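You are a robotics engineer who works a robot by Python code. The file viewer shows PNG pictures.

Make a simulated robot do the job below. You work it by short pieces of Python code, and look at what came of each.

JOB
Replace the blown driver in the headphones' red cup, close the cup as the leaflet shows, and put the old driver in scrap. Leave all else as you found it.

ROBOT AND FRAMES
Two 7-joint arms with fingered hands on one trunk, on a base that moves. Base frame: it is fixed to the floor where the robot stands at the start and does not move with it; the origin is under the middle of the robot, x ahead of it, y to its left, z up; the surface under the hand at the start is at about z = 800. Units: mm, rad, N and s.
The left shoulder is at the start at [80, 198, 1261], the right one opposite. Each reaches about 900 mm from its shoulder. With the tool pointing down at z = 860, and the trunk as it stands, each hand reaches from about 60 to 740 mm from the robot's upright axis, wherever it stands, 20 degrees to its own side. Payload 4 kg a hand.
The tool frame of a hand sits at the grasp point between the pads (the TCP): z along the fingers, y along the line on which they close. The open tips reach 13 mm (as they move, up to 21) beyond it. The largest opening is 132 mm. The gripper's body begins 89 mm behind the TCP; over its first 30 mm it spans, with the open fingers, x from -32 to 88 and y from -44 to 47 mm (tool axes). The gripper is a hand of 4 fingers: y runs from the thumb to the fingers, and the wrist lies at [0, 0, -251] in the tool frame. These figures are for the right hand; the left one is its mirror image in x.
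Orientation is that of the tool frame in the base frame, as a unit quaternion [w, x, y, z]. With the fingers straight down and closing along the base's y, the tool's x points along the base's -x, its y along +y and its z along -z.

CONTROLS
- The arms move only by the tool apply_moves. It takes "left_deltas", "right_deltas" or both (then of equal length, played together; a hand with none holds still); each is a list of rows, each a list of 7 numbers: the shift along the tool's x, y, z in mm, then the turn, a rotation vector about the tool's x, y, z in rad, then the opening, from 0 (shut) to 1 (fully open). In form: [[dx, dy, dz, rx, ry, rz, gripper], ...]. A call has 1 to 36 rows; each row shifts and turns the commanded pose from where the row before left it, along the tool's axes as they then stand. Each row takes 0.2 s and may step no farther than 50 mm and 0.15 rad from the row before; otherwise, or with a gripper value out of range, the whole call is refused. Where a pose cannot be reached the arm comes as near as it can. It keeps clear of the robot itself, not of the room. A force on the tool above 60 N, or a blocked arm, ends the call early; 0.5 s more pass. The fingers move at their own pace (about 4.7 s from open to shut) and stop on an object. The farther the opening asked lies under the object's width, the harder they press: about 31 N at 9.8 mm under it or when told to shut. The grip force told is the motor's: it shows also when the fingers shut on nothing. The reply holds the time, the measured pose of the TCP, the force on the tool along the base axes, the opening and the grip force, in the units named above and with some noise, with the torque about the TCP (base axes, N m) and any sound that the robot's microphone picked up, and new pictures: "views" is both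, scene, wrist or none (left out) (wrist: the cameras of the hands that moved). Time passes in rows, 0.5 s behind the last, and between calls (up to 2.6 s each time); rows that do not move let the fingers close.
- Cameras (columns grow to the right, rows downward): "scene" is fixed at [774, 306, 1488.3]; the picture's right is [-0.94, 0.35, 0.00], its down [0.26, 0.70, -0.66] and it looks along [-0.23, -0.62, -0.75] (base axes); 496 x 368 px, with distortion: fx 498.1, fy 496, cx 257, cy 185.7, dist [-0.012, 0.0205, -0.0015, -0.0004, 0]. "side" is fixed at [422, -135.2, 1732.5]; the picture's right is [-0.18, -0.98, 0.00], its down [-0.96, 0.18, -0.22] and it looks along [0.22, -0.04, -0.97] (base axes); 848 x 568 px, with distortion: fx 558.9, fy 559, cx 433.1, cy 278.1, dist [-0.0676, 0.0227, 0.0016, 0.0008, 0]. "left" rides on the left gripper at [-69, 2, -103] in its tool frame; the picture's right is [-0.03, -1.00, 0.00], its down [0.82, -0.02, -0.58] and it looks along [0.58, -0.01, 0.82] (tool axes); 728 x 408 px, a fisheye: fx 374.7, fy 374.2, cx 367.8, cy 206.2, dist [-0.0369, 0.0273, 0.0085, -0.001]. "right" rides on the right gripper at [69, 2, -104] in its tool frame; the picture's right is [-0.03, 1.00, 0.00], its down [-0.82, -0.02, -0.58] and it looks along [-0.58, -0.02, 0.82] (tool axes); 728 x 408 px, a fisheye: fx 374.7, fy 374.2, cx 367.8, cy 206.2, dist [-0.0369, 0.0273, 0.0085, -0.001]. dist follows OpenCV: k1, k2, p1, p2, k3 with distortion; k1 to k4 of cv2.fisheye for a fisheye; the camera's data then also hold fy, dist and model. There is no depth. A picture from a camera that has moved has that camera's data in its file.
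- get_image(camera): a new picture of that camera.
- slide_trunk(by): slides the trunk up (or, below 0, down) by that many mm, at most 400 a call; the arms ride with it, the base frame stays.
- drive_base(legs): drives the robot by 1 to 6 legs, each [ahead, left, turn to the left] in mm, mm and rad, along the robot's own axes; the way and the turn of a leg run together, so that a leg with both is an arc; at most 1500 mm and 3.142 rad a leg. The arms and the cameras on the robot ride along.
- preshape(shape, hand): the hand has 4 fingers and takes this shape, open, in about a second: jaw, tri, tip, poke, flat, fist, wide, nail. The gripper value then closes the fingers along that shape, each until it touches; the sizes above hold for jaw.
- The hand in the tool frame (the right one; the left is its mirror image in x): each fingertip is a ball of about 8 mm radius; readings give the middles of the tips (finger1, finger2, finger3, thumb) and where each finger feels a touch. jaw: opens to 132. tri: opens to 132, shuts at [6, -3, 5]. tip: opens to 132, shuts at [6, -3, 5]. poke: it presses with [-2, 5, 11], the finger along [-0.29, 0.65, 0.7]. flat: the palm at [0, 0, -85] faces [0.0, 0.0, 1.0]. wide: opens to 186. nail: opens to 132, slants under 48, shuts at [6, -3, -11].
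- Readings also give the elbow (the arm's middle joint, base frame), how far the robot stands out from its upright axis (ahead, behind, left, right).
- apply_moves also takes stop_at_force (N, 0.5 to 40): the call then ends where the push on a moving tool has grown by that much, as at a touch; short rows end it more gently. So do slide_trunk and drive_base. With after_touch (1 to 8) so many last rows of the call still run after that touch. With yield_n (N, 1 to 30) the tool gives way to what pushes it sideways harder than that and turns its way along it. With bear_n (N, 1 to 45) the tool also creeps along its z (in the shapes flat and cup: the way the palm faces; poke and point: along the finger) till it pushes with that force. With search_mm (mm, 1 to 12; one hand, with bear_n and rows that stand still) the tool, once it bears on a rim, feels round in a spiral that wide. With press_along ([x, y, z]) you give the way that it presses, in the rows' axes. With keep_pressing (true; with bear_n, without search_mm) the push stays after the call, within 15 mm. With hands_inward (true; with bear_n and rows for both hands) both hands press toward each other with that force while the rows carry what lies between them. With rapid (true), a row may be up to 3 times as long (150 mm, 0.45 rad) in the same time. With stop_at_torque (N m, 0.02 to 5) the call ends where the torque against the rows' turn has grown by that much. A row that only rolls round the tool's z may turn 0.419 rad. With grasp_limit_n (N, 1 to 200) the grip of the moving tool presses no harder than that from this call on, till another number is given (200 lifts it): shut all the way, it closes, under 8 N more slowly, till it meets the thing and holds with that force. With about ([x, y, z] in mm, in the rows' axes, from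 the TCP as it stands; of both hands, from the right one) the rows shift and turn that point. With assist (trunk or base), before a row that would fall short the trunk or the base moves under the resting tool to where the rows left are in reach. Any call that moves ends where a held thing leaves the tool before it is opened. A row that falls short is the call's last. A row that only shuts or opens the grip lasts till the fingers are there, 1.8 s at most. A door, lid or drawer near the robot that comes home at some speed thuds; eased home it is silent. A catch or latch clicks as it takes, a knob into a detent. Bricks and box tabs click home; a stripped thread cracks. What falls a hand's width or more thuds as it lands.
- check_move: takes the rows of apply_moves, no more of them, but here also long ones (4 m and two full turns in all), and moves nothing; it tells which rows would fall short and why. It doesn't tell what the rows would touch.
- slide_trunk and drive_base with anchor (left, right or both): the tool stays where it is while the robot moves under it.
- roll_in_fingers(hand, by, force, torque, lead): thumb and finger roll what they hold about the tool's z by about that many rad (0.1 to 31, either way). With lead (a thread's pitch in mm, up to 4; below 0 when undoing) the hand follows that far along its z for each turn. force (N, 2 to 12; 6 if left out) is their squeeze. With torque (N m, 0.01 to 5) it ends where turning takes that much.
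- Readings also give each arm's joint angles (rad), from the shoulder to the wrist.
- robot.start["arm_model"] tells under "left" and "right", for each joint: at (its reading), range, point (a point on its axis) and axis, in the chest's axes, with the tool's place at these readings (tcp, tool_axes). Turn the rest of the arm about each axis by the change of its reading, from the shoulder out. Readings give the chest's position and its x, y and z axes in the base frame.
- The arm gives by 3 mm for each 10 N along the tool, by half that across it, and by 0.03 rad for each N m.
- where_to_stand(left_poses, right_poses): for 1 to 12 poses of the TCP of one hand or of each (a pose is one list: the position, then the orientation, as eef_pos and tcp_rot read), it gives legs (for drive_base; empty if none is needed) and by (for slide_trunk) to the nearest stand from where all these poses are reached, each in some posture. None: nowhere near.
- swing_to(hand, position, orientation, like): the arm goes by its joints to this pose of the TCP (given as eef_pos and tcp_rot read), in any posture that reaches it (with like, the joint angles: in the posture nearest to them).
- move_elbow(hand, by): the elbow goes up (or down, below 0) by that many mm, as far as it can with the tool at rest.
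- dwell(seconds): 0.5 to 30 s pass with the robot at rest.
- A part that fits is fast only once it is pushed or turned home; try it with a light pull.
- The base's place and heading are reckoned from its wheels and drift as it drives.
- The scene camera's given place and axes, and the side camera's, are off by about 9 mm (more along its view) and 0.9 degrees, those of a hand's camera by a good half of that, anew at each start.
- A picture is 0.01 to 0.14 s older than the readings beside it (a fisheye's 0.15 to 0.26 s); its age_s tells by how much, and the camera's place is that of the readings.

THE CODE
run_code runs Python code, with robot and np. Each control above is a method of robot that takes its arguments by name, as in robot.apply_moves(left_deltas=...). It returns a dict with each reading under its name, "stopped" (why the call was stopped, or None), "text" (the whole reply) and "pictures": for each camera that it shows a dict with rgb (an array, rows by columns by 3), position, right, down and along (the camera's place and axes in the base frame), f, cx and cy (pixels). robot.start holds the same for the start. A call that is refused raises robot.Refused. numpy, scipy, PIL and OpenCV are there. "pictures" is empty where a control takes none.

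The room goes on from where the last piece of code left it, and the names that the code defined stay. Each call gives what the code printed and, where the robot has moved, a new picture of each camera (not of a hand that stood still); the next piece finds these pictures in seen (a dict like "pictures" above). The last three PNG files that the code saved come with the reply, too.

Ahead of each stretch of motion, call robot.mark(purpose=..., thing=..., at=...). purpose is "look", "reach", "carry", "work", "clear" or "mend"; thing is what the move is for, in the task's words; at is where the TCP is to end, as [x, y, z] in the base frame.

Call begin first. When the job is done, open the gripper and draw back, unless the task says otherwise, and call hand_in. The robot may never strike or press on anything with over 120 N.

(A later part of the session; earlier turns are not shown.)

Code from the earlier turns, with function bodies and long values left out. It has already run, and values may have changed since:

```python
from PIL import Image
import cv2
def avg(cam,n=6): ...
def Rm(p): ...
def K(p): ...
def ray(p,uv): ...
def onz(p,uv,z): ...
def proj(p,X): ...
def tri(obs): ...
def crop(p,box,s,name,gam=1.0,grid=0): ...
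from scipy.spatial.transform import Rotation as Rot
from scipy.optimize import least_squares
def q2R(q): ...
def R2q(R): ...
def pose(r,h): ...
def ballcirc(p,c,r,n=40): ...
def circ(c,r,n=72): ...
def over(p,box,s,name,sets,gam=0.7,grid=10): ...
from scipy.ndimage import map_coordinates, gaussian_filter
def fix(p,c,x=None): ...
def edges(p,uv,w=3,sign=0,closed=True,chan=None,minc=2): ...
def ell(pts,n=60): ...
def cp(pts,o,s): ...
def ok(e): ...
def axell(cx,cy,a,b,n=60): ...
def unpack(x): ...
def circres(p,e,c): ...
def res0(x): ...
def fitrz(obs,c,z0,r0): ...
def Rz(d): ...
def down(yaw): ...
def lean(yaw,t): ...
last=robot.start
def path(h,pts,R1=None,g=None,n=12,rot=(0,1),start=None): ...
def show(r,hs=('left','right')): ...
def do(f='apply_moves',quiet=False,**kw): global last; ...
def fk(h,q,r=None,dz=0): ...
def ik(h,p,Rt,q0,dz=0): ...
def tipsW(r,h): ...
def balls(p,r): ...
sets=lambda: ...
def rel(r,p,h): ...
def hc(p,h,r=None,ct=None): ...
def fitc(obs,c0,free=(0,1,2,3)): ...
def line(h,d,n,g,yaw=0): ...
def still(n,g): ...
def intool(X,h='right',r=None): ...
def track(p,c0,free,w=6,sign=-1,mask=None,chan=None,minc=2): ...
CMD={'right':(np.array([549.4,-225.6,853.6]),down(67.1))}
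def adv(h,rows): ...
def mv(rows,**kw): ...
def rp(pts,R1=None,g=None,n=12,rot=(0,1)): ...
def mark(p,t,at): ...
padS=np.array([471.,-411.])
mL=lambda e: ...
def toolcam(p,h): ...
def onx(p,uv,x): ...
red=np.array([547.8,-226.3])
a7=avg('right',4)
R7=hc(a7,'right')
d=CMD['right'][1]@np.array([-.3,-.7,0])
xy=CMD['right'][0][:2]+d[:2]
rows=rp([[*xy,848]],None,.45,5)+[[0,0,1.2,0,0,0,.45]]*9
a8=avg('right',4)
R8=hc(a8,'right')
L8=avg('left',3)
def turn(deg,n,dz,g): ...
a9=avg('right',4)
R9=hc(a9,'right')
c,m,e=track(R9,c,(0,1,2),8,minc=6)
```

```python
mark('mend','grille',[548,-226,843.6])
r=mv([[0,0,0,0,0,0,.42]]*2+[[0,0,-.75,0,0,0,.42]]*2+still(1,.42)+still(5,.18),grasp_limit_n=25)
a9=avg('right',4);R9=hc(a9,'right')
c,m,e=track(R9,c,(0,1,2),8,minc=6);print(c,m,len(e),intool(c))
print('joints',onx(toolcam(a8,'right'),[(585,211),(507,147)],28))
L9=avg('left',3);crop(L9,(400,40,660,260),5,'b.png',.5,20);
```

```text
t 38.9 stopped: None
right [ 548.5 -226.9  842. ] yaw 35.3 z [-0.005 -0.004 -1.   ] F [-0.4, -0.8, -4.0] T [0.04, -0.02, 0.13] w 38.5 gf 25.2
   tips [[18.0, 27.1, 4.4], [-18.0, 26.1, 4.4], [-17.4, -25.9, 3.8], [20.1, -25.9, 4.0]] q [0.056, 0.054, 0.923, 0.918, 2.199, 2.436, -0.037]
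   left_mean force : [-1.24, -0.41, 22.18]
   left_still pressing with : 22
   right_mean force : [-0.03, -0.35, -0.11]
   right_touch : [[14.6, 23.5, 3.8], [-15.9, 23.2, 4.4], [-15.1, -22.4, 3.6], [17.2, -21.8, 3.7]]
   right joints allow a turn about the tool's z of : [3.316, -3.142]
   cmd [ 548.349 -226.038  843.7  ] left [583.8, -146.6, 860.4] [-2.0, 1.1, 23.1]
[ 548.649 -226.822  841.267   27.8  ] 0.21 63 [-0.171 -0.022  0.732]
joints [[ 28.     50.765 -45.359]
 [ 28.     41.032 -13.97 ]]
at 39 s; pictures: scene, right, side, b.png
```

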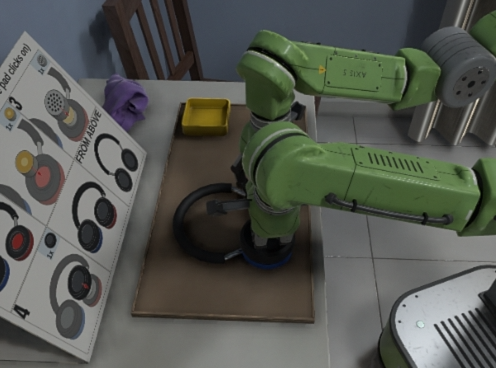

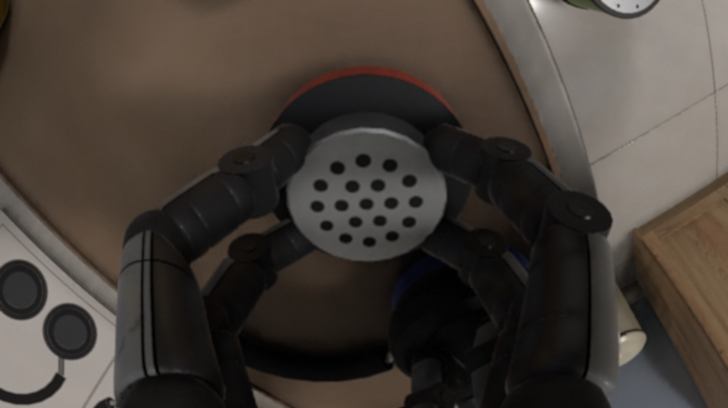

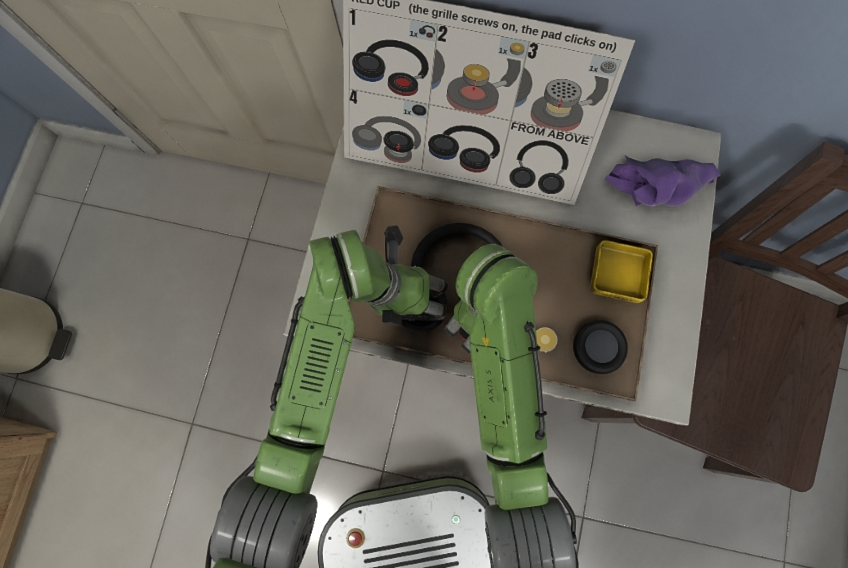

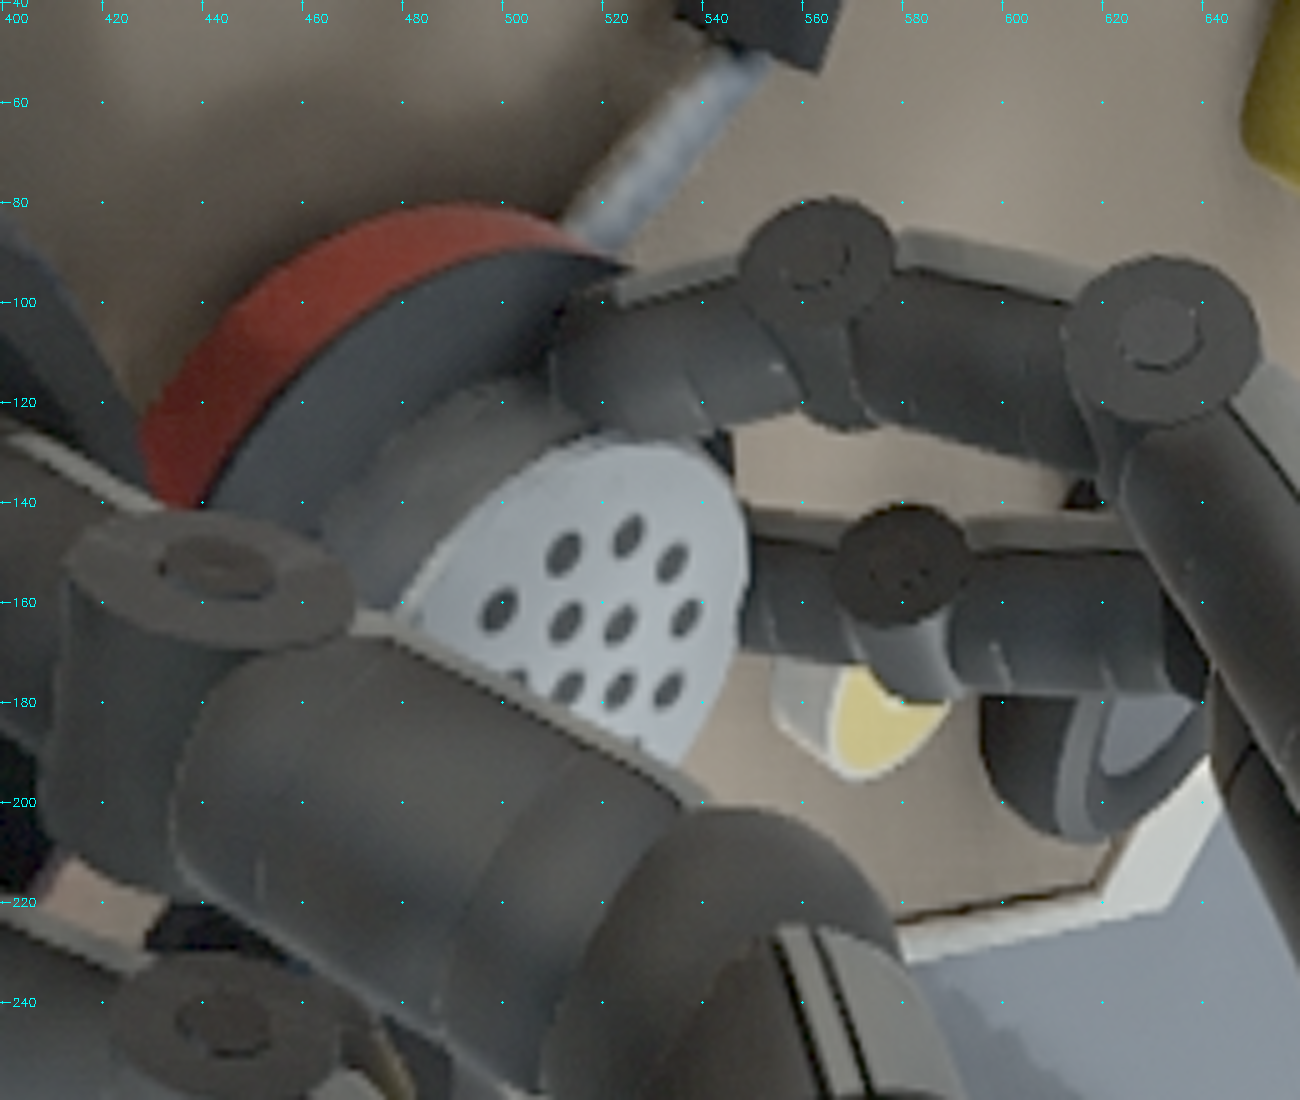

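```python
def handpts(p,Rr,ytip):
    yp=np.interp(ytip,[5,26.5,37,44,59],[38,50.8,54.8,56.4,59.4]);yd=np.interp(ytip,[5,26.5,37,44,59],[22,41,47.2,53.6,62.2])
    out=[]
    for sx in(-18,18):
        for sy in(-1,1):
            J=np.array([[sx,sy*ytip,5,8],[sx,sy*yd,-14,9],[sx,sy*yp,-44,10.5],[sx,sy*36,-95,10]])
            for a,b in zip(J[:-1],J[1:]): out+=list(np.linspace(a,b,12))
    o=np.array(out);return o[:,:3]@Rr.T+p,o[:,3]
def gap(p,yaw,ytip):
    A,ra=handpts(*pose(last,'left'),5);B,rb=handpts(np.array(p),down(yaw),ytip)
    return (np.linalg.norm(A[:,None]-B[None],axis=2)-ra[:,None]-rb[None]).min()
for yt in(26.5,34):
    print(yt,[(y,round(gap([548.4,-226.2,844],y,yt))) for y in range(-50,201,10)])
```

```text
26.5 [(-50, 5), (-40, -1), (-30, -3), (-20, 1), (-10, 5), (0, -2), (10, -3), (20, 1), (30, 8), (40, 15), (50, 23), (60, 30), (70, 36), (80, 28), (90, 21), (100, 14), (110, 8), (120, 5), (130, 5), (140, -1), (150, -3), (160, 1), (170, 5), (180, -2), (190, -3), (200, 1)]
34 [(-50, 4), (-40, -3), (-30, -6), (-20, -2), (-10, 3), (0, -4), (10, -6), (20, 0), (30, 8), (40, 15), (50, 23), (60, 31), (70, 36), (80, 28), (90, 21), (100, 14), (110, 7), (120, 3), (130, 4), (140, -3), (150, -6), (160, -2), (170, 3), (180, -4), (190, -6), (200, 0)]
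at 39 s; pictures: none, as the robot has not moved
```

```python
mark('work','grille: unscrew',[548,-226,844.3])
r=mv(turn(80,12,.6,.18)+still(3,.18),stop_at_torque=1.2)
print(last.get('right_mean force'))
a10=avg('right',4);R10=hc(a10,'right')
c,m,e=track(R10,c,(0,1,2),6,minc=6);print(c,m,len(e),intool(c))
L10=avg('left',3)
Image.fromarray(np.hstack([crop(L9,(400,20,640,260),3,None,.5,20),crop(L10,(400,20,640,260),3,None,.5,20)])).save('a.png')
Image.fromarray(np.hstack([crop(a9,(250,50,490,290),3,None,.6,20),crop(a10,(250,50,490,290),3,None,.6,20)])).save('b.png')
```

```text
t 42.4 stopped: None
right [ 549.3 -224.4  842.9] yaw 115.1 z [-0.003 -0.001 -1.   ] F [0.6, -1.1, -5.2] T [-0.04, 0.0, -0.02] w 38.6 gf 25.5
   tips [[18.0, 27.1, 4.4], [-18.0, 26.1, 4.4], [-17.4, -25.9, 3.8], [20.1, -25.9, 4.0]] q [0.058, -0.016, 1.127, 0.712, 2.295, 2.304, -1.34]
   left_mean force : [-1.01, 0.08, 23.24]
   left_still pressing with : 22
   right_mean force : [0.58, -0.77, -6.02]
   right_touch : [[15.0, 22.2, 4.4], [-15.7, 23.0, 3.8], [-14.9, -23.8, 3.6], [16.5, -22.9, 3.1]]
   right joints allow a turn about the tool's z of : [4.712, -1.745]
   cmd [ 548.349 -226.038  844.3  ] left [583.9, -146.3, 860.6] [-1.1, -0.2, 23.2]
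[0.58, -0.77, -6.02]
[ 549.208 -224.017  841.739   27.8  ] 0.46 54 [-0.385 -0.082  1.161]
at 42 s; pictures: scene, right, side, a.png, b.png
```

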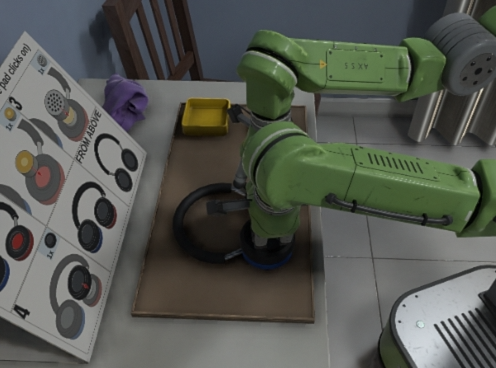

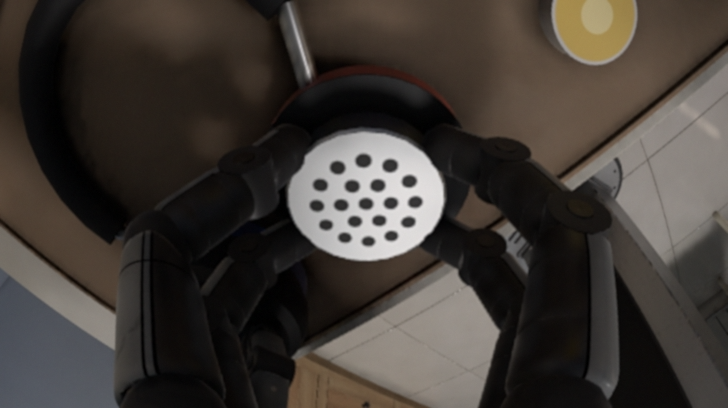

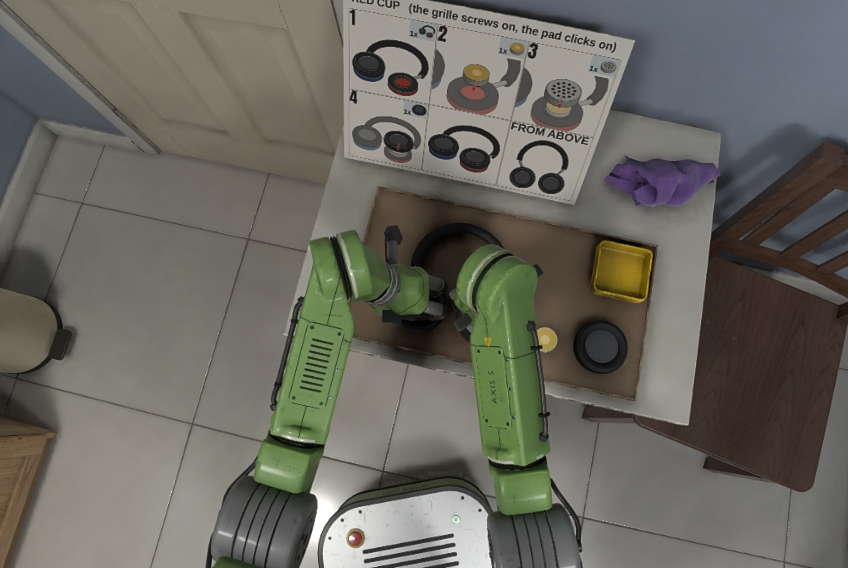

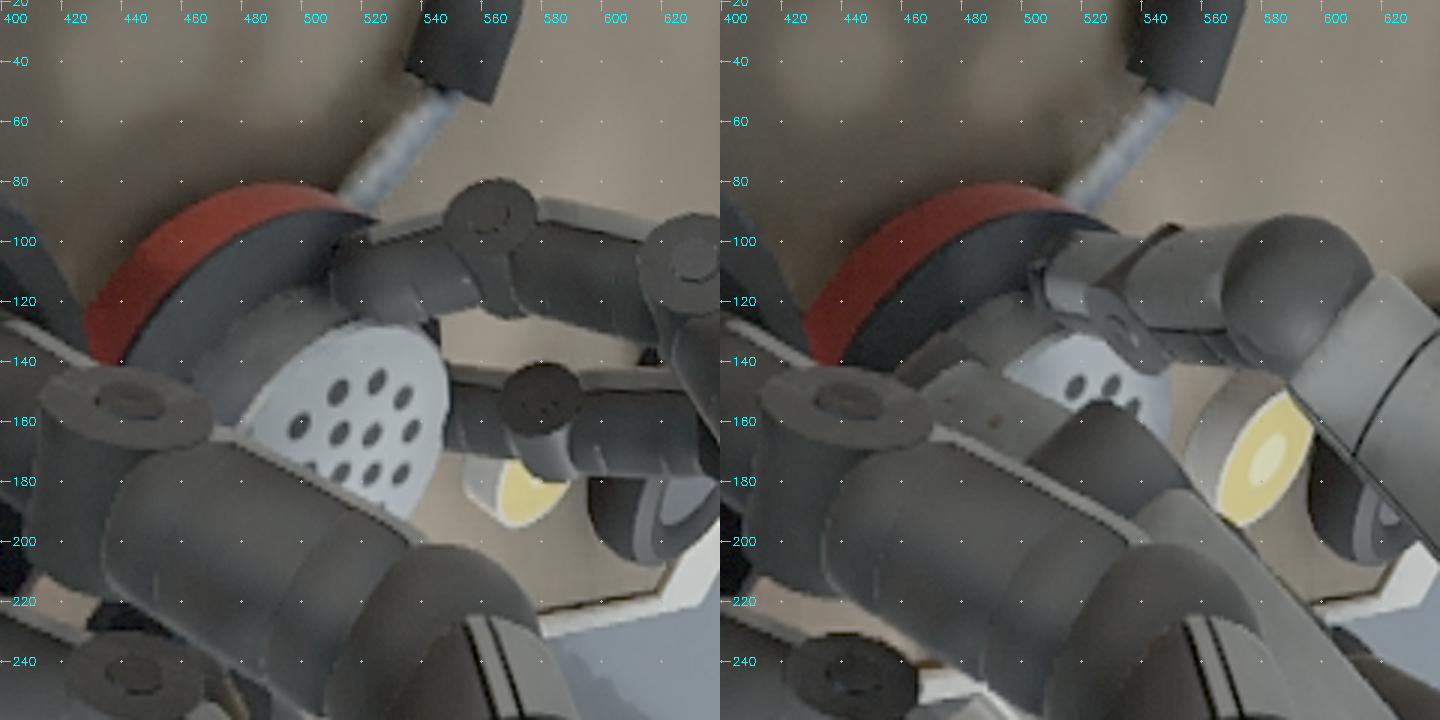

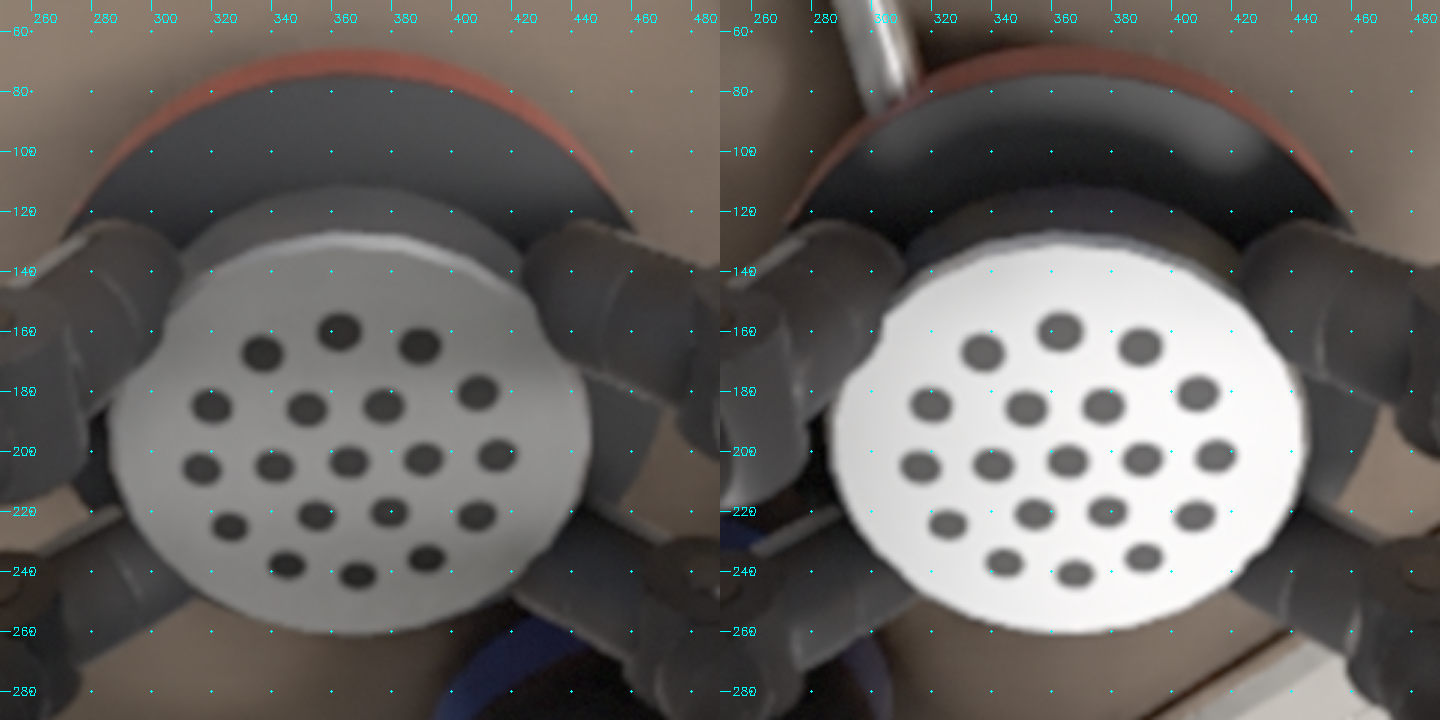

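```python
turned=80
pl,Rl=pose(last,'left');sh=18*np.array([np.cos(np.radians(72)),np.sin(np.radians(72)),0])
rl=path('left',[pl+[0,0,15],pl+sh+[0,0,15],pl+sh+[0,0,11]],lean(-12,21.5),0.0,8)
rr=[[0,0,.25,0,0,0,.41]]*2+still(6,.41)
print(robot.check_move(left_deltas=rl,right_deltas=rr)['text'])
mark('work','headphones: hold them down',pl+sh)
r=mv(rr,left_deltas=rl);show(r,['left'])
dzl=last['left_eef_pos'][2]-861+4
r=do(left_deltas=line('left',[0,0,-dzl],int(dzl/2)+1,0),stop_at_force=3,quiet=True);show(r,['left'])
dn=[float(v) for v in pose(last,'left')[1].T@[0,0,-1]]
if r['stopped']:
    r=do(left_deltas=still(6,0),bear_n=18,press_along=dn,keep_pressing=True)
for yt in(26.5,35):
    print(yt,[(y,round(gap([548.4,-226.2,844],y,yt))) for y in range(-50,201,10)])
```

```text
every row is in reach
left fingertips at the last pose, as now bent (base frame): [[605.0, -130.0, 854.0], [570.0, -123.0, 854.0], [568.0, -131.0, 858.0], [603.0, -138.0, 857.0]]
right fingertips at the last pose, as now bent (base frame): [[531.0, -254.0, 840.0], [517.0, -220.0, 839.0], [564.0, -199.0, 840.0], [579.0, -233.0, 840.0]]
t 45.6 stopped: None
right [ 548.8 -226.7  843.3] yaw 115.1 z [-0.002  0.001 -1.   ] F [-0.5, -0.9, 0.0] T [0.01, 0.02, 0.01] w 54.1 gf 0.1
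   tips [[17.6, 34.6, 4.9], [-17.7, 34.4, 6.2], [-17.5, -35.2, 5.0], [18.2, -35.3, 6.1]] q [0.059, -0.023, 1.136, 0.716, 2.292, 2.311, -1.346]
   left_touch : [[-18.9, 2.6, 10.6], [20.0, 13.9, 2.9], None, None]
   left joints allow a turn about the tool's z of : [0.873, -4.887]
   right joints allow a turn about the tool's z of : [4.712, -1.745]
   cmd [ 548.349 -226.038  843.8  ] left [586.6, -127.0, 860.5] [0.3, -1.0, 4.2]
t 45.6 stopped: None
left [ 586.6 -127.   860.5] yaw -12.0 z [-0.076 -0.35  -0.934] F [0.3, -1.0, 4.2] T [0.04, 0.0, 0.0] w 2.9 gf 0.1
   tips [[-17.3, 5.6, 4.0], [18.5, 5.3, 4.1], [18.3, -8.5, 5.2], [-18.1, -8.9, 5.1]] q [-0.424, 0.724, 0.225, 0.831, 2.793, 2.086, -2.007]
   left_touch : [[-18.9, 2.6, 10.6], [20.0, 13.9, 2.9], None, None]
   left joints allow a turn about the tool's z of : [0.873, -4.887]
   right joints allow a turn about the tool's z of : [4.712, -1.745]
t 46.7 stopped: stopped in row 2 (left hand): the force on the tool changed by as much as was asked; the commanded pose now lies on the row's line, as far along as the tool got
left [ 587.1 -126.9  860.1] yaw -12.0 z [-0.076 -0.35  -0.934] F [0.4, 0.8, 0.2] T [0.02, -0.03, -0.03] w 4.4 gf 2.9
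   tips [[-17.3, 3.7, 4.4], [18.0, 4.0, 3.8], [18.1, -9.7, 3.4], [-17.7, -9.2, 4.2]] q [-0.424, 0.724, 0.225, 0.831, 2.793, 2.084, -2.007]
   left joints allow a turn about the tool's z of : [1.047, -4.887]
   stopped in row 2 (left hand) : the force on the tool changed by as much as was asked; the commanded pose now lies on the row's line, as far along as the tool got
t 48.4 stopped: None
left [ 589.4 -127.3  855.9] yaw -12.1 z [-0.068 -0.343 -0.937] F [-1.0, 1.5, 17.9] T [0.32, -0.03, 0.03] w 10.1 gf 2.8
   tips [[-18.1, 2.5, 2.2], [17.9, 2.0, 0.9], [18.3, -12.5, 3.8], [-17.6, -12.4, 3.8]] q [-0.426, 0.737, 0.209, 0.817, 2.803, 2.053, -1.997]
right [ 548.2 -226.   843.7] yaw 115.1 z [-0.002  0.001 -1.   ] F [-0.5, -0.7, -0.6] T [0.02, -0.02, 0.01] w 54.1 gf 0.0
   tips [[17.6, 34.6, 4.9], [-17.7, 34.4, 6.2], [-17.5, -35.2, 5.0], [18.2, -35.3, 6.1]] q [0.058, -0.017, 1.131, 0.714, 2.293, 2.307, -1.344]
   left_mean force : [-0.64, 0.35, 13.79]
   left_still pressing with : 18
   left_touch : [[-19.2, 13.7, 1.7], [19.5, 15.4, -1.1], None, None]
   right_mean force : [0.09, -0.01, 0.04]
   left joints allow a turn about the tool's z of : [1.047, -4.887]
26.5 [(-50, 19), (-40, 15), (-30, 14), (-20, 17), (-10, 19), (0, 15), (10, 14), (20, 17), (30, 23), (40, 29), (50, 37), (60, 45), (70, 53), (80, 45), (90, 37), (100, 31), (110, 25), (120, 22), (130, 19), (140, 15), (150, 14), (160, 17), (170, 19), (180, 15), (190, 14), (200, 17)]
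35 [(-50, 18), (-40, 12), (-30, 11), (-20, 14), (-10, 16), (0, 11), (10, 11), (20, 15), (30, 22), (40, 29), (50, 37), (60, 46), (70, 53), (80, 45), (90, 37), (100, 30), (110, 23), (120, 19), (130, 18), (140, 12), (150, 11), (160, 14), (170, 16), (180, 11), (190, 11), (200, 15)]
at 48 s; pictures: scene, right, left, side
```

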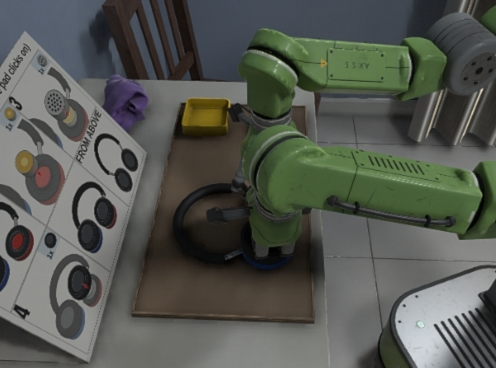

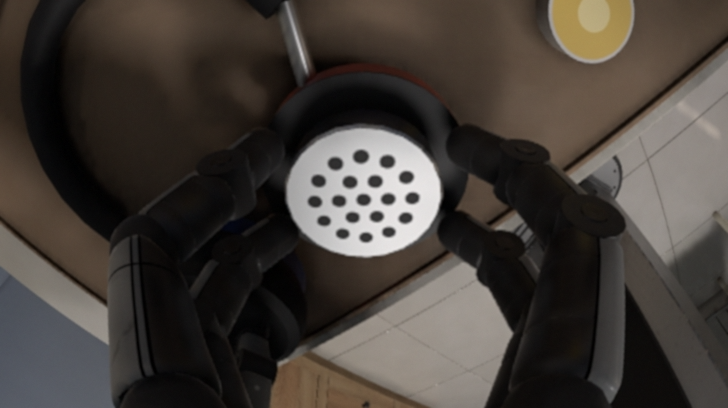

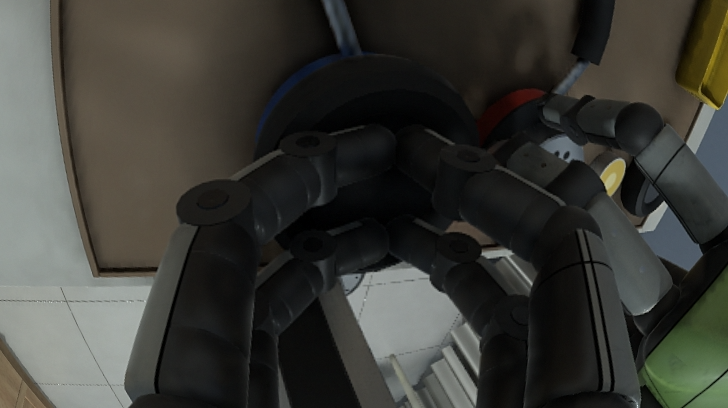

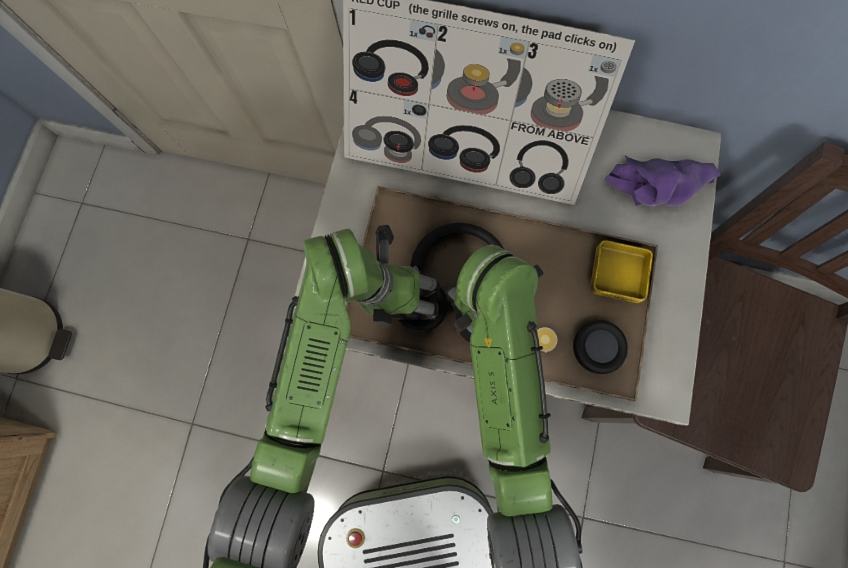

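```python
from scipy.ndimage import label, center_of_mass
def holes(p,c0,h='right',ph0=None):
    """grille pose from its hole pattern. p: camera in base frame; c0: guess of the top's centre"""
    g=gaussian_filter(np.asarray(p['rgb'],float).mean(2),.7)
    m=np.zeros(g.shape,np.uint8);cv2.fillPoly(m,[proj(p,circ(c0[:3],23)).astype(np.int32)],1)
    bg=cv2.morphologyEx(g,cv2.MORPH_CLOSE,cv2.getStructuringElement(cv2.MORPH_ELLIPSE,(21,21)))
    d=(g<.72*bg);lab,n=label(d);pts=[]
    for i in range(1,n+1):
        a=lab==i
        if 8<a.sum()<330 and m[a].mean()>.8: pts.append(center_of_mass(a)[::-1])
    pts=np.array(pts);X=onz(p,pts,c0[2]);cc=X.mean(0);rr=np.linalg.norm(X-cc,axis=1);cc=X[np.argmin(rr)]
    rr=np.linalg.norm(X-cc,axis=1);an=np.arctan2(*(X-cc)[:,[1,0]].T);ring=np.where(rr<4,0,np.where(rr<13,1,2))
    ph=np.angle(np.exp(6j*an[ring==1]).mean())/6
    k=np.where(ring==1,np.round((an-ph)/(np.pi/3))*np.pi/3,np.round((an-ph)/(np.pi/6))*np.pi/6)
    def f(x):
        M=np.c_[ring*HR*np.cos(k+x[3]),ring*HR*np.sin(k+x[3]),0*k]@Rot.from_rotvec([x[4],x[5],0]).as_matrix().T
        return (proj(p,M+x[:3])-pts).ravel()
    s=least_squares(f,np.r_[cc,ph,0,0])
    return s.x[:3],np.degrees(s.x[3:]).round(1),len(pts),round(float(np.abs(s.fun).mean()),2),(rr[ring==1].mean().round(2),rr[ring==2].mean().round(2))
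HR=8.6
for p_ in (R7,R8,R9,R10): print(holes(p_,[549,-226,842.5]))
a11=avg('right',3);R11=hc(a11,'right');h=holes(R11,[549,-226,842.5]);print(h,intool(h[0]))
```

```text
(array([ 550.733, -226.01 ,  839.86 ]), array([ 6.9,  0.2, -0.6]), 19, 0.11, (np.float64(8.49), np.float64(16.91)))
(array([ 549.483, -225.595,  840.969]), array([ 6.9, -0. , -0.4]), 19, 0.12, (np.float64(8.52), np.float64(16.97)))
(array([ 549.375, -226.417,  841.316]), array([ 6.9,  0.1, -0.3]), 19, 0.12, (np.float64(8.56), np.float64(17.03)))
(array([ 549.104, -223.412,  842.083]), array([26. , -0.2, -0.1]), 19, 0.1, (np.float64(8.58), np.float64(17.11)))
(array([ 549.011, -225.237,  840.839]), array([25.9,  0.2, -0.1]), 19, 0.1, (np.float64(8.52), np.float64(16.94))) [-0.343 -1.061  2.86 ]
at 50 s; pictures: none, as the robot has not moved
```

```python
HR=8.5
def back(deg,n,dz,g,hop=7):
    rows=turn(deg,n,0,g);t=np.arange(n+1)/n
    z=hop*np.clip(np.sin(np.pi*t)*1.6,0,1)+dz*t
    for w,d in zip(rows,np.diff(z)): w[2]=float(-d)
    return rows
def gr(n=3):
    global aG
    aG=avg('right',n);p,Rr=pose(last,'right');h=holes(hc(aG,'right'),p)
    print('grille',h[:4],'in tool',intool(h[0]));return intool(h[0])
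rows=back(-145,12,0,.41);print(robot.check_move(right_deltas=rows)['text'])
mark('work','grille: unscrew',[548,-226,844])
r=mv(rows,stop_at_torque=.4)
o=gr()
```

```text
every row is in reach
right fingertips at the last pose, as now bent (base frame): [[550.0, -187.0, 839.0], [582.0, -205.0, 839.0], [547.0, -266.0, 839.0], [515.0, -247.0, 838.0]]
Traceback (most recent call last):
  File "code31", line 13, in <module>
    r=mv(rows,stop_at_torque=.4)
  File "code20", line 8, in mv
    r=do(right_deltas=rows,quiet=True,**kw)
  File "code8", line 33, in do
    last=getattr(robot,f)(**kw)
Refused: row 2 steps farther than a row can; nothing moved
at 53 s; pictures: scene, side
```

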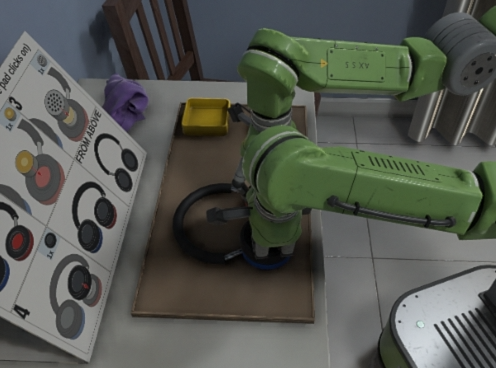

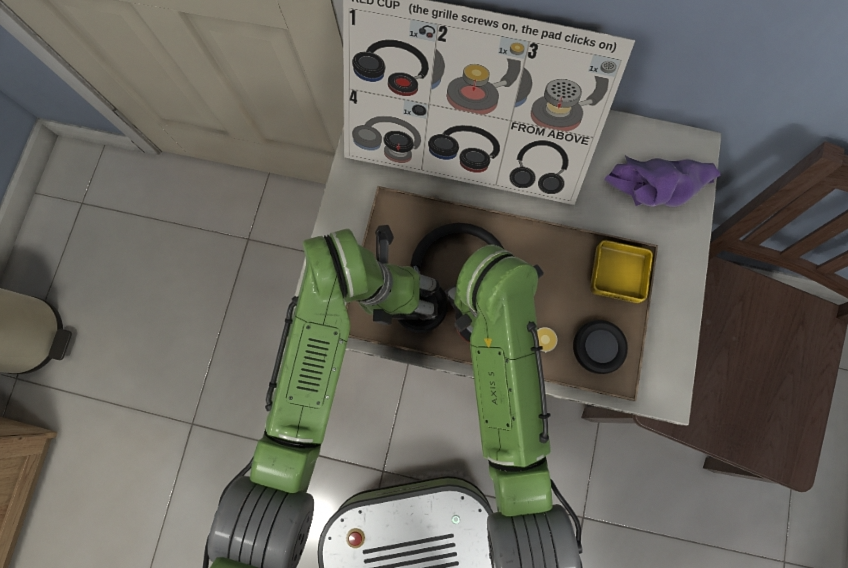

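```python
def swing(deg,g,dz0=0,dz1=0,peak=.3,xy=(0,0)):
    a=abs(np.radians(deg));s=-np.sign(deg);m=a-2*(.07+.145);n=int(np.ceil(m/peak))
    an=[.07,.145]+[m/n]*n+[.145,.07];z=[dz0*.55,dz0*.45]+[0]*n+[dz1*.45,dz1*.55]
    rows=[[0,0,float(-b),0,0,float(s*c),float(g)] for b,c in zip(z,an)]
    for i in(-2,-1):
        v=adv('right',rows[:i])[1].T@np.r_[xy,0]/2;rows[i][0]=float(v[0]);rows[i][1]=float(v[1])
    return rows
mark('work','grille: unscrew',[548,-226,844])
r=mv(swing(-145,.41,7,-7),stop_at_torque=.4)
o=gr()
```

```text
t 55.8 stopped: None
right [ 549.4 -226.1  843.4] yaw -29.7 z [-0.001  0.004 -1.   ] F [-0.7, 0.2, -0.8] T [0.0, 0.01, 0.01] w 54.1 gf 0.1
   tips [[17.6, 34.6, 4.9], [-17.7, 34.4, 6.2], [-17.5, -35.2, 5.0], [18.2, -35.3, 6.1]] q [0.059, 0.154, 0.672, 1.143, 2.089, 2.587, 0.976]
   left_still pressing with : 18
   left_touch : [[-19.3, 13.1, 1.7], [19.2, 13.1, 0.6], None, None]
   right joints allow a turn about the tool's z of : [2.269, -4.363]
   cmd [ 548.349 -226.038  843.8  ] left [589.5, -127.3, 855.9] [-1.9, 0.8, 16.8]
grille (array([ 549.822, -226.734,  842.329]), array([26. , -0.3, -0. ]), 19, 0.11) in tool [-0.684 -0.345  1.067]
at 56 s; pictures: scene, right, side
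```

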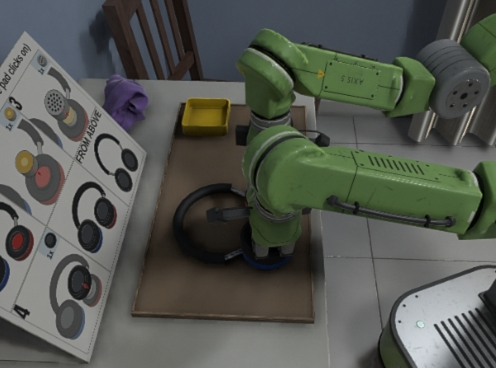

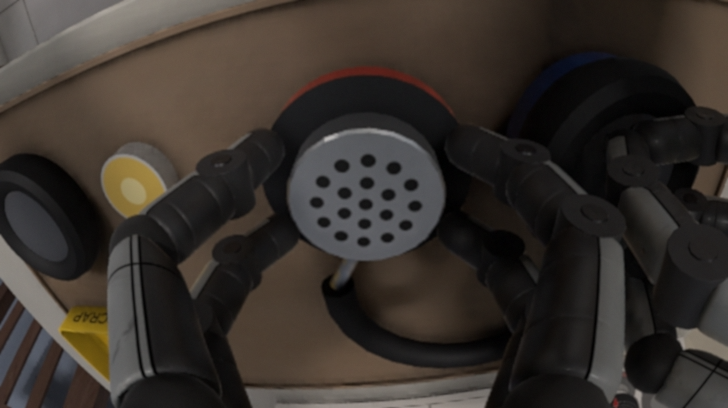

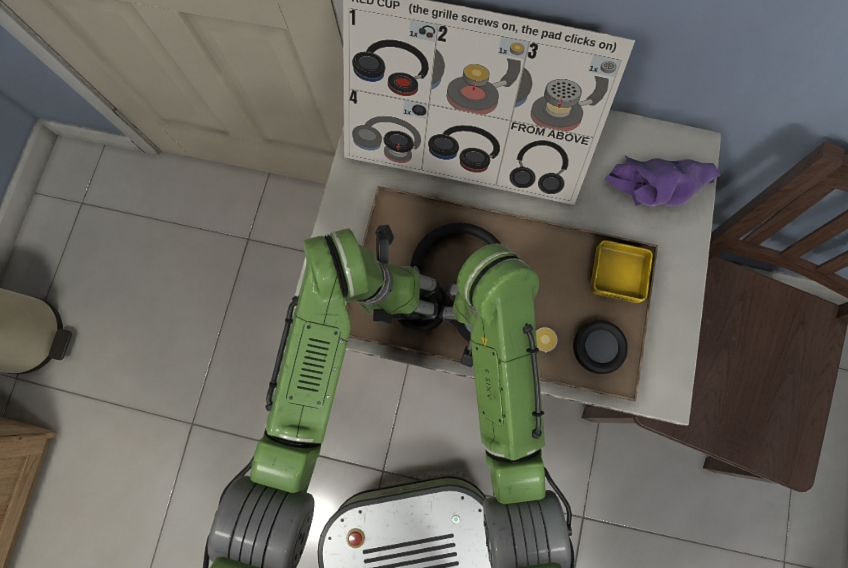

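```python
mark('work','grille: unscrew',[548,-226,844.5])
r=mv(still(4,.18)+swing(195,.18,.1,.6,.26)+still(3,.18),grasp_limit_n=20,stop_at_torque=1.0)
print(last.get('right_mean force'));turned+=195
o=gr()
Image.fromarray(np.hstack([crop(a9,(250,50,490,290),3,None,.6,20),crop(aG,(250,50,490,290),3,None,.6,20)])).save('b.png')
```

```text
t 61.6 stopped: None
right [ 549.4 -226.6  843.3] yaw 165.1 z [-0.004 -0.001 -1.   ] F [0.7, 1.7, -0.2] T [0.01, 0.01, -0.03] w 38.8 gf 19.7
   tips [[18.6, 26.0, 3.6], [-18.6, 27.5, 3.8], [-18.3, -25.9, 4.4], [19.6, -26.2, 5.5]] q [0.059, -0.033, 1.211, 0.604, 2.34, 2.238, -2.169]
   left_mean force : [-1.29, -0.04, 16.8]
   left_still pressing with : 18
   left_touch : [[-19.5, 14.8, 0.1], [19.8, 11.8, 0.0], None, None]
   right_mean force : [0.46, 1.44, -0.01]
   right_touch : [[15.7, 22.1, 3.4], [-16.2, 22.7, 3.6], [-14.9, -23.0, 4.0], [15.5, -22.8, 5.1]]
   right joints allow a turn about the tool's z of : [5.585, -0.873]
   cmd [ 548.349 -226.038  844.5  ] left [589.7, -127.6, 855.8] [-1.0, 0.0, 16.8]
[0.46, 1.44, -0.01]
grille (array([ 549.095, -226.184,  844.407]), array([-19.9,  -0.3,   0.2]), 19, 0.12) in tool [-0.406 -0.32  -1.107]
at 62 s; pictures: scene, right, side, b.png
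```

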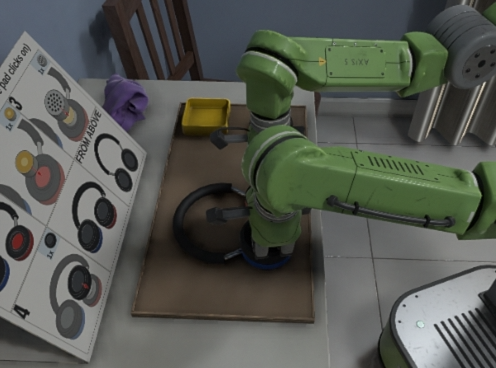

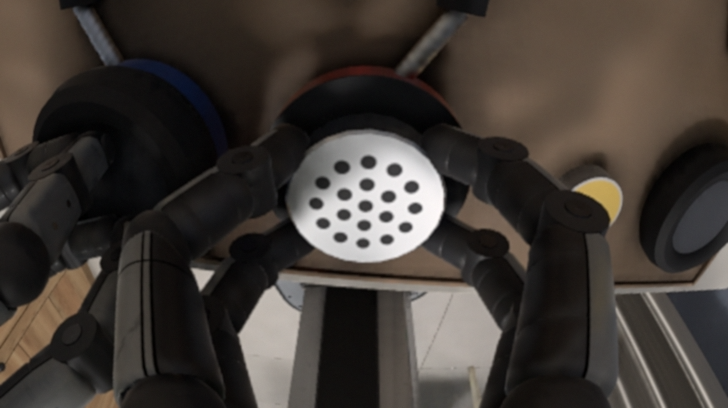

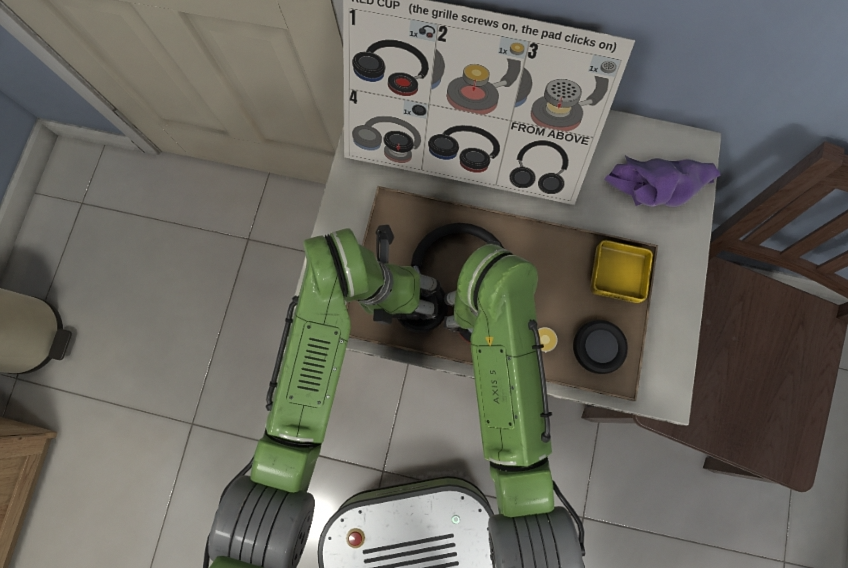

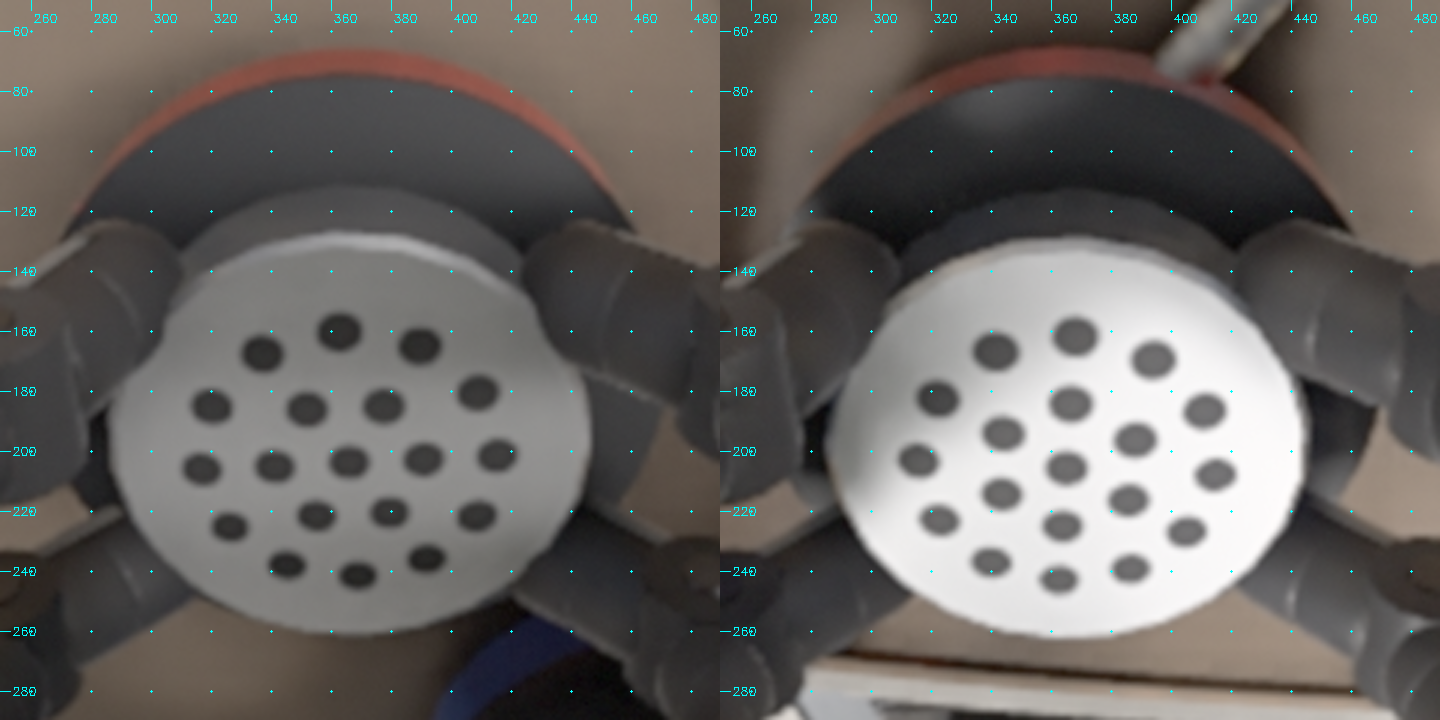

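```python
mark('work','grille: lift it off',[548,-226,853])
r=mv([[0,0,-1,0,0,0,.18]]*8,stop_at_force=3)
o=gr()
```

```text
t 63.1 stopped: stopped in row 4 (right hand): the force on the tool changed by as much as was asked; the commanded pose now lies on the row's line, as far along as the tool got
right [ 548.9 -225.9  844.3] yaw 165.1 z [-0.006 -0.001 -1.   ] F [-0.1, 0.7, -3.6] T [-0.04, 0.01, 0.03] w 39.5 gf 19.7
   tips [[18.6, 26.0, 3.6], [-18.6, 27.5, 3.8], [-17.5, -26.9, 4.7], [19.3, -26.8, 4.8]] q [0.059, -0.035, 1.216, 0.604, 2.337, 2.241, -2.169]
   left_still pressing with : 18
   left_touch : [[-18.5, 11.2, 1.8], [18.7, 14.3, 0.0], None, None]
   right_touch : [[15.2, 21.8, 4.0], [-16.0, 23.5, 3.2], [-15.1, -23.3, 4.1], [16.3, -23.4, 5.3]]
   right joints allow a turn about the tool's z of : [5.585, -0.873]
   stopped in row 4 (right hand) : the force on the tool changed by as much as was asked; the commanded pose now lies on the row's line, as far along as the tool got
   cmd [ 548.349 -226.038  844.3  ] left [589.9, -127.3, 855.9] [-0.6, 0.8, 17.4]
grille (array([ 548.683, -225.19 ,  845.412]), array([-19.7,  -0.6,   0.6]), 19, 0.11) in tool [-0.399 -0.627 -1.112]
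at 63 s; pictures: scene, side
```

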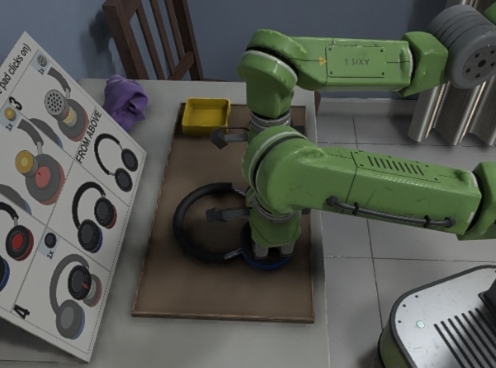

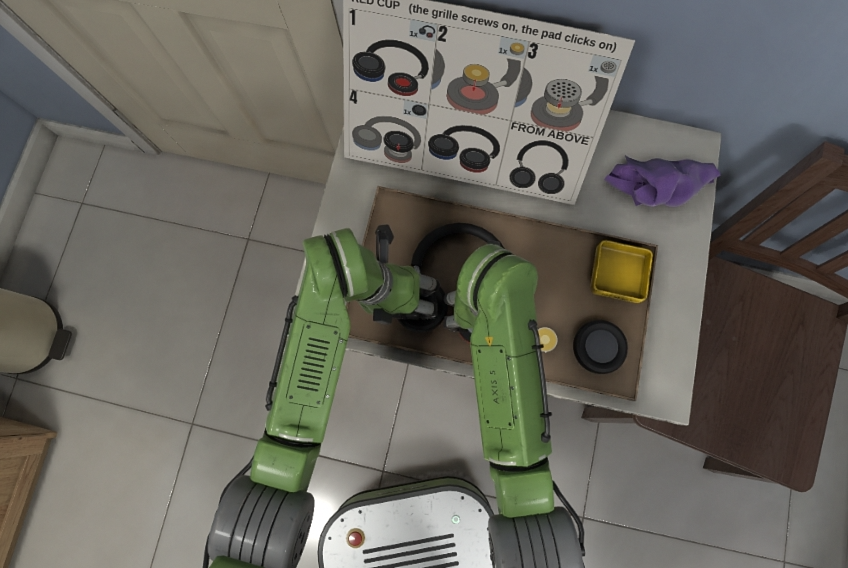

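```python
CMD['right'][0][2]=846.4
mark('work','grille: unscrew',[548,-226,847])
r=mv([[0,0,.5,0,0,0,.41]]*2+still(2,.41)+swing(-195,.41,6,-6),stop_at_torque=.5)
o=gr()
if not r['stopped'] and np.linalg.norm(o[:2])<2 and abs(o[2])<3:
    dz=float(np.clip(o[2]+.3,-1,1.2))
    r=mv([[0,0,dz,0,0,0,.18]]+still(3,.18)+swing(195,.18,.6,1.4,.26)+still(3,.18),stop_at_torque=1.0)
    print(last.get('right_mean force'));turned+=195
    o=gr()
```

```text
t 68.0 stopped: None
right [ 548.4 -227.6  843.8] yaw -29.9 z [ 0.001 -0.004 -1.   ] F [0.3, -0.1, 0.5] T [0.03, 0.02, -0.02] w 54.3 gf 0.1
   tips [[17.9, 34.7, 4.2], [-18.0, 34.9, 4.8], [-18.1, -35.3, 4.7], [19.4, -34.9, 4.8]] q [0.059, 0.169, 0.632, 1.176, 2.07, 2.606, 0.963]
   left_still pressing with : 18
   left_touch : [[-18.4, 11.4, 0.9], [18.7, 13.6, 0.3], None, None]
   right joints allow a turn about the tool's z of : [2.269, -4.363]
   cmd [ 548.349 -226.038  845.4  ] left [589.9, -127.5, 855.6] [-2.0, 0.8, 18.4]
grille (array([ 548.498, -226.923,  842.973]), array([-20.8,  -0.4,  -0. ]), 19, 0.1) in tool [0.255 0.638 0.824]
t 73.8 stopped: None
right [ 548.5 -227.1  844.1] yaw 164.9 z [-0.005 -0.007 -1.   ] F [-0.9, -1.6, 0.5] T [-0.04, 0.03, 0.0] w 40.0 gf 14.2
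   tips [[17.9, 27.4, 4.3], [-18.7, 26.6, 3.8], [-18.6, -26.9, 4.9], [18.8, -27.1, 5.7]] q [0.058, -0.024, 1.187, 0.634, 2.318, 2.264, -2.183]
   left_mean force : [-0.93, 0.56, 18.5]
   left_still pressing with : 18
   left_touch : [[-18.8, 12.3, 0.8], [19.3, 12.8, 0.1], None, None]
   right_mean force : [0.45, 0.76, 0.04]
   right_touch : [[15.9, 22.3, 4.2], [-15.1, 21.6, 3.4], [-16.4, -21.4, 4.6], [16.0, -23.0, 2.4]]
   right joints allow a turn about the tool's z of : [5.585, -0.873]
   cmd [ 548.349 -226.038  846.276] left [590.4, -129.9, 857.3] [-1.1, 1.1, 18.9]
[0.45, 0.76, 0.04]
grille (array([ 549.044, -227.023,  845.784]), array([-5. , -0.7,  0.4]), 19, 0.12) in tool [ 0.501 -0.201 -1.687]
at 74 s; pictures: scene, side
```

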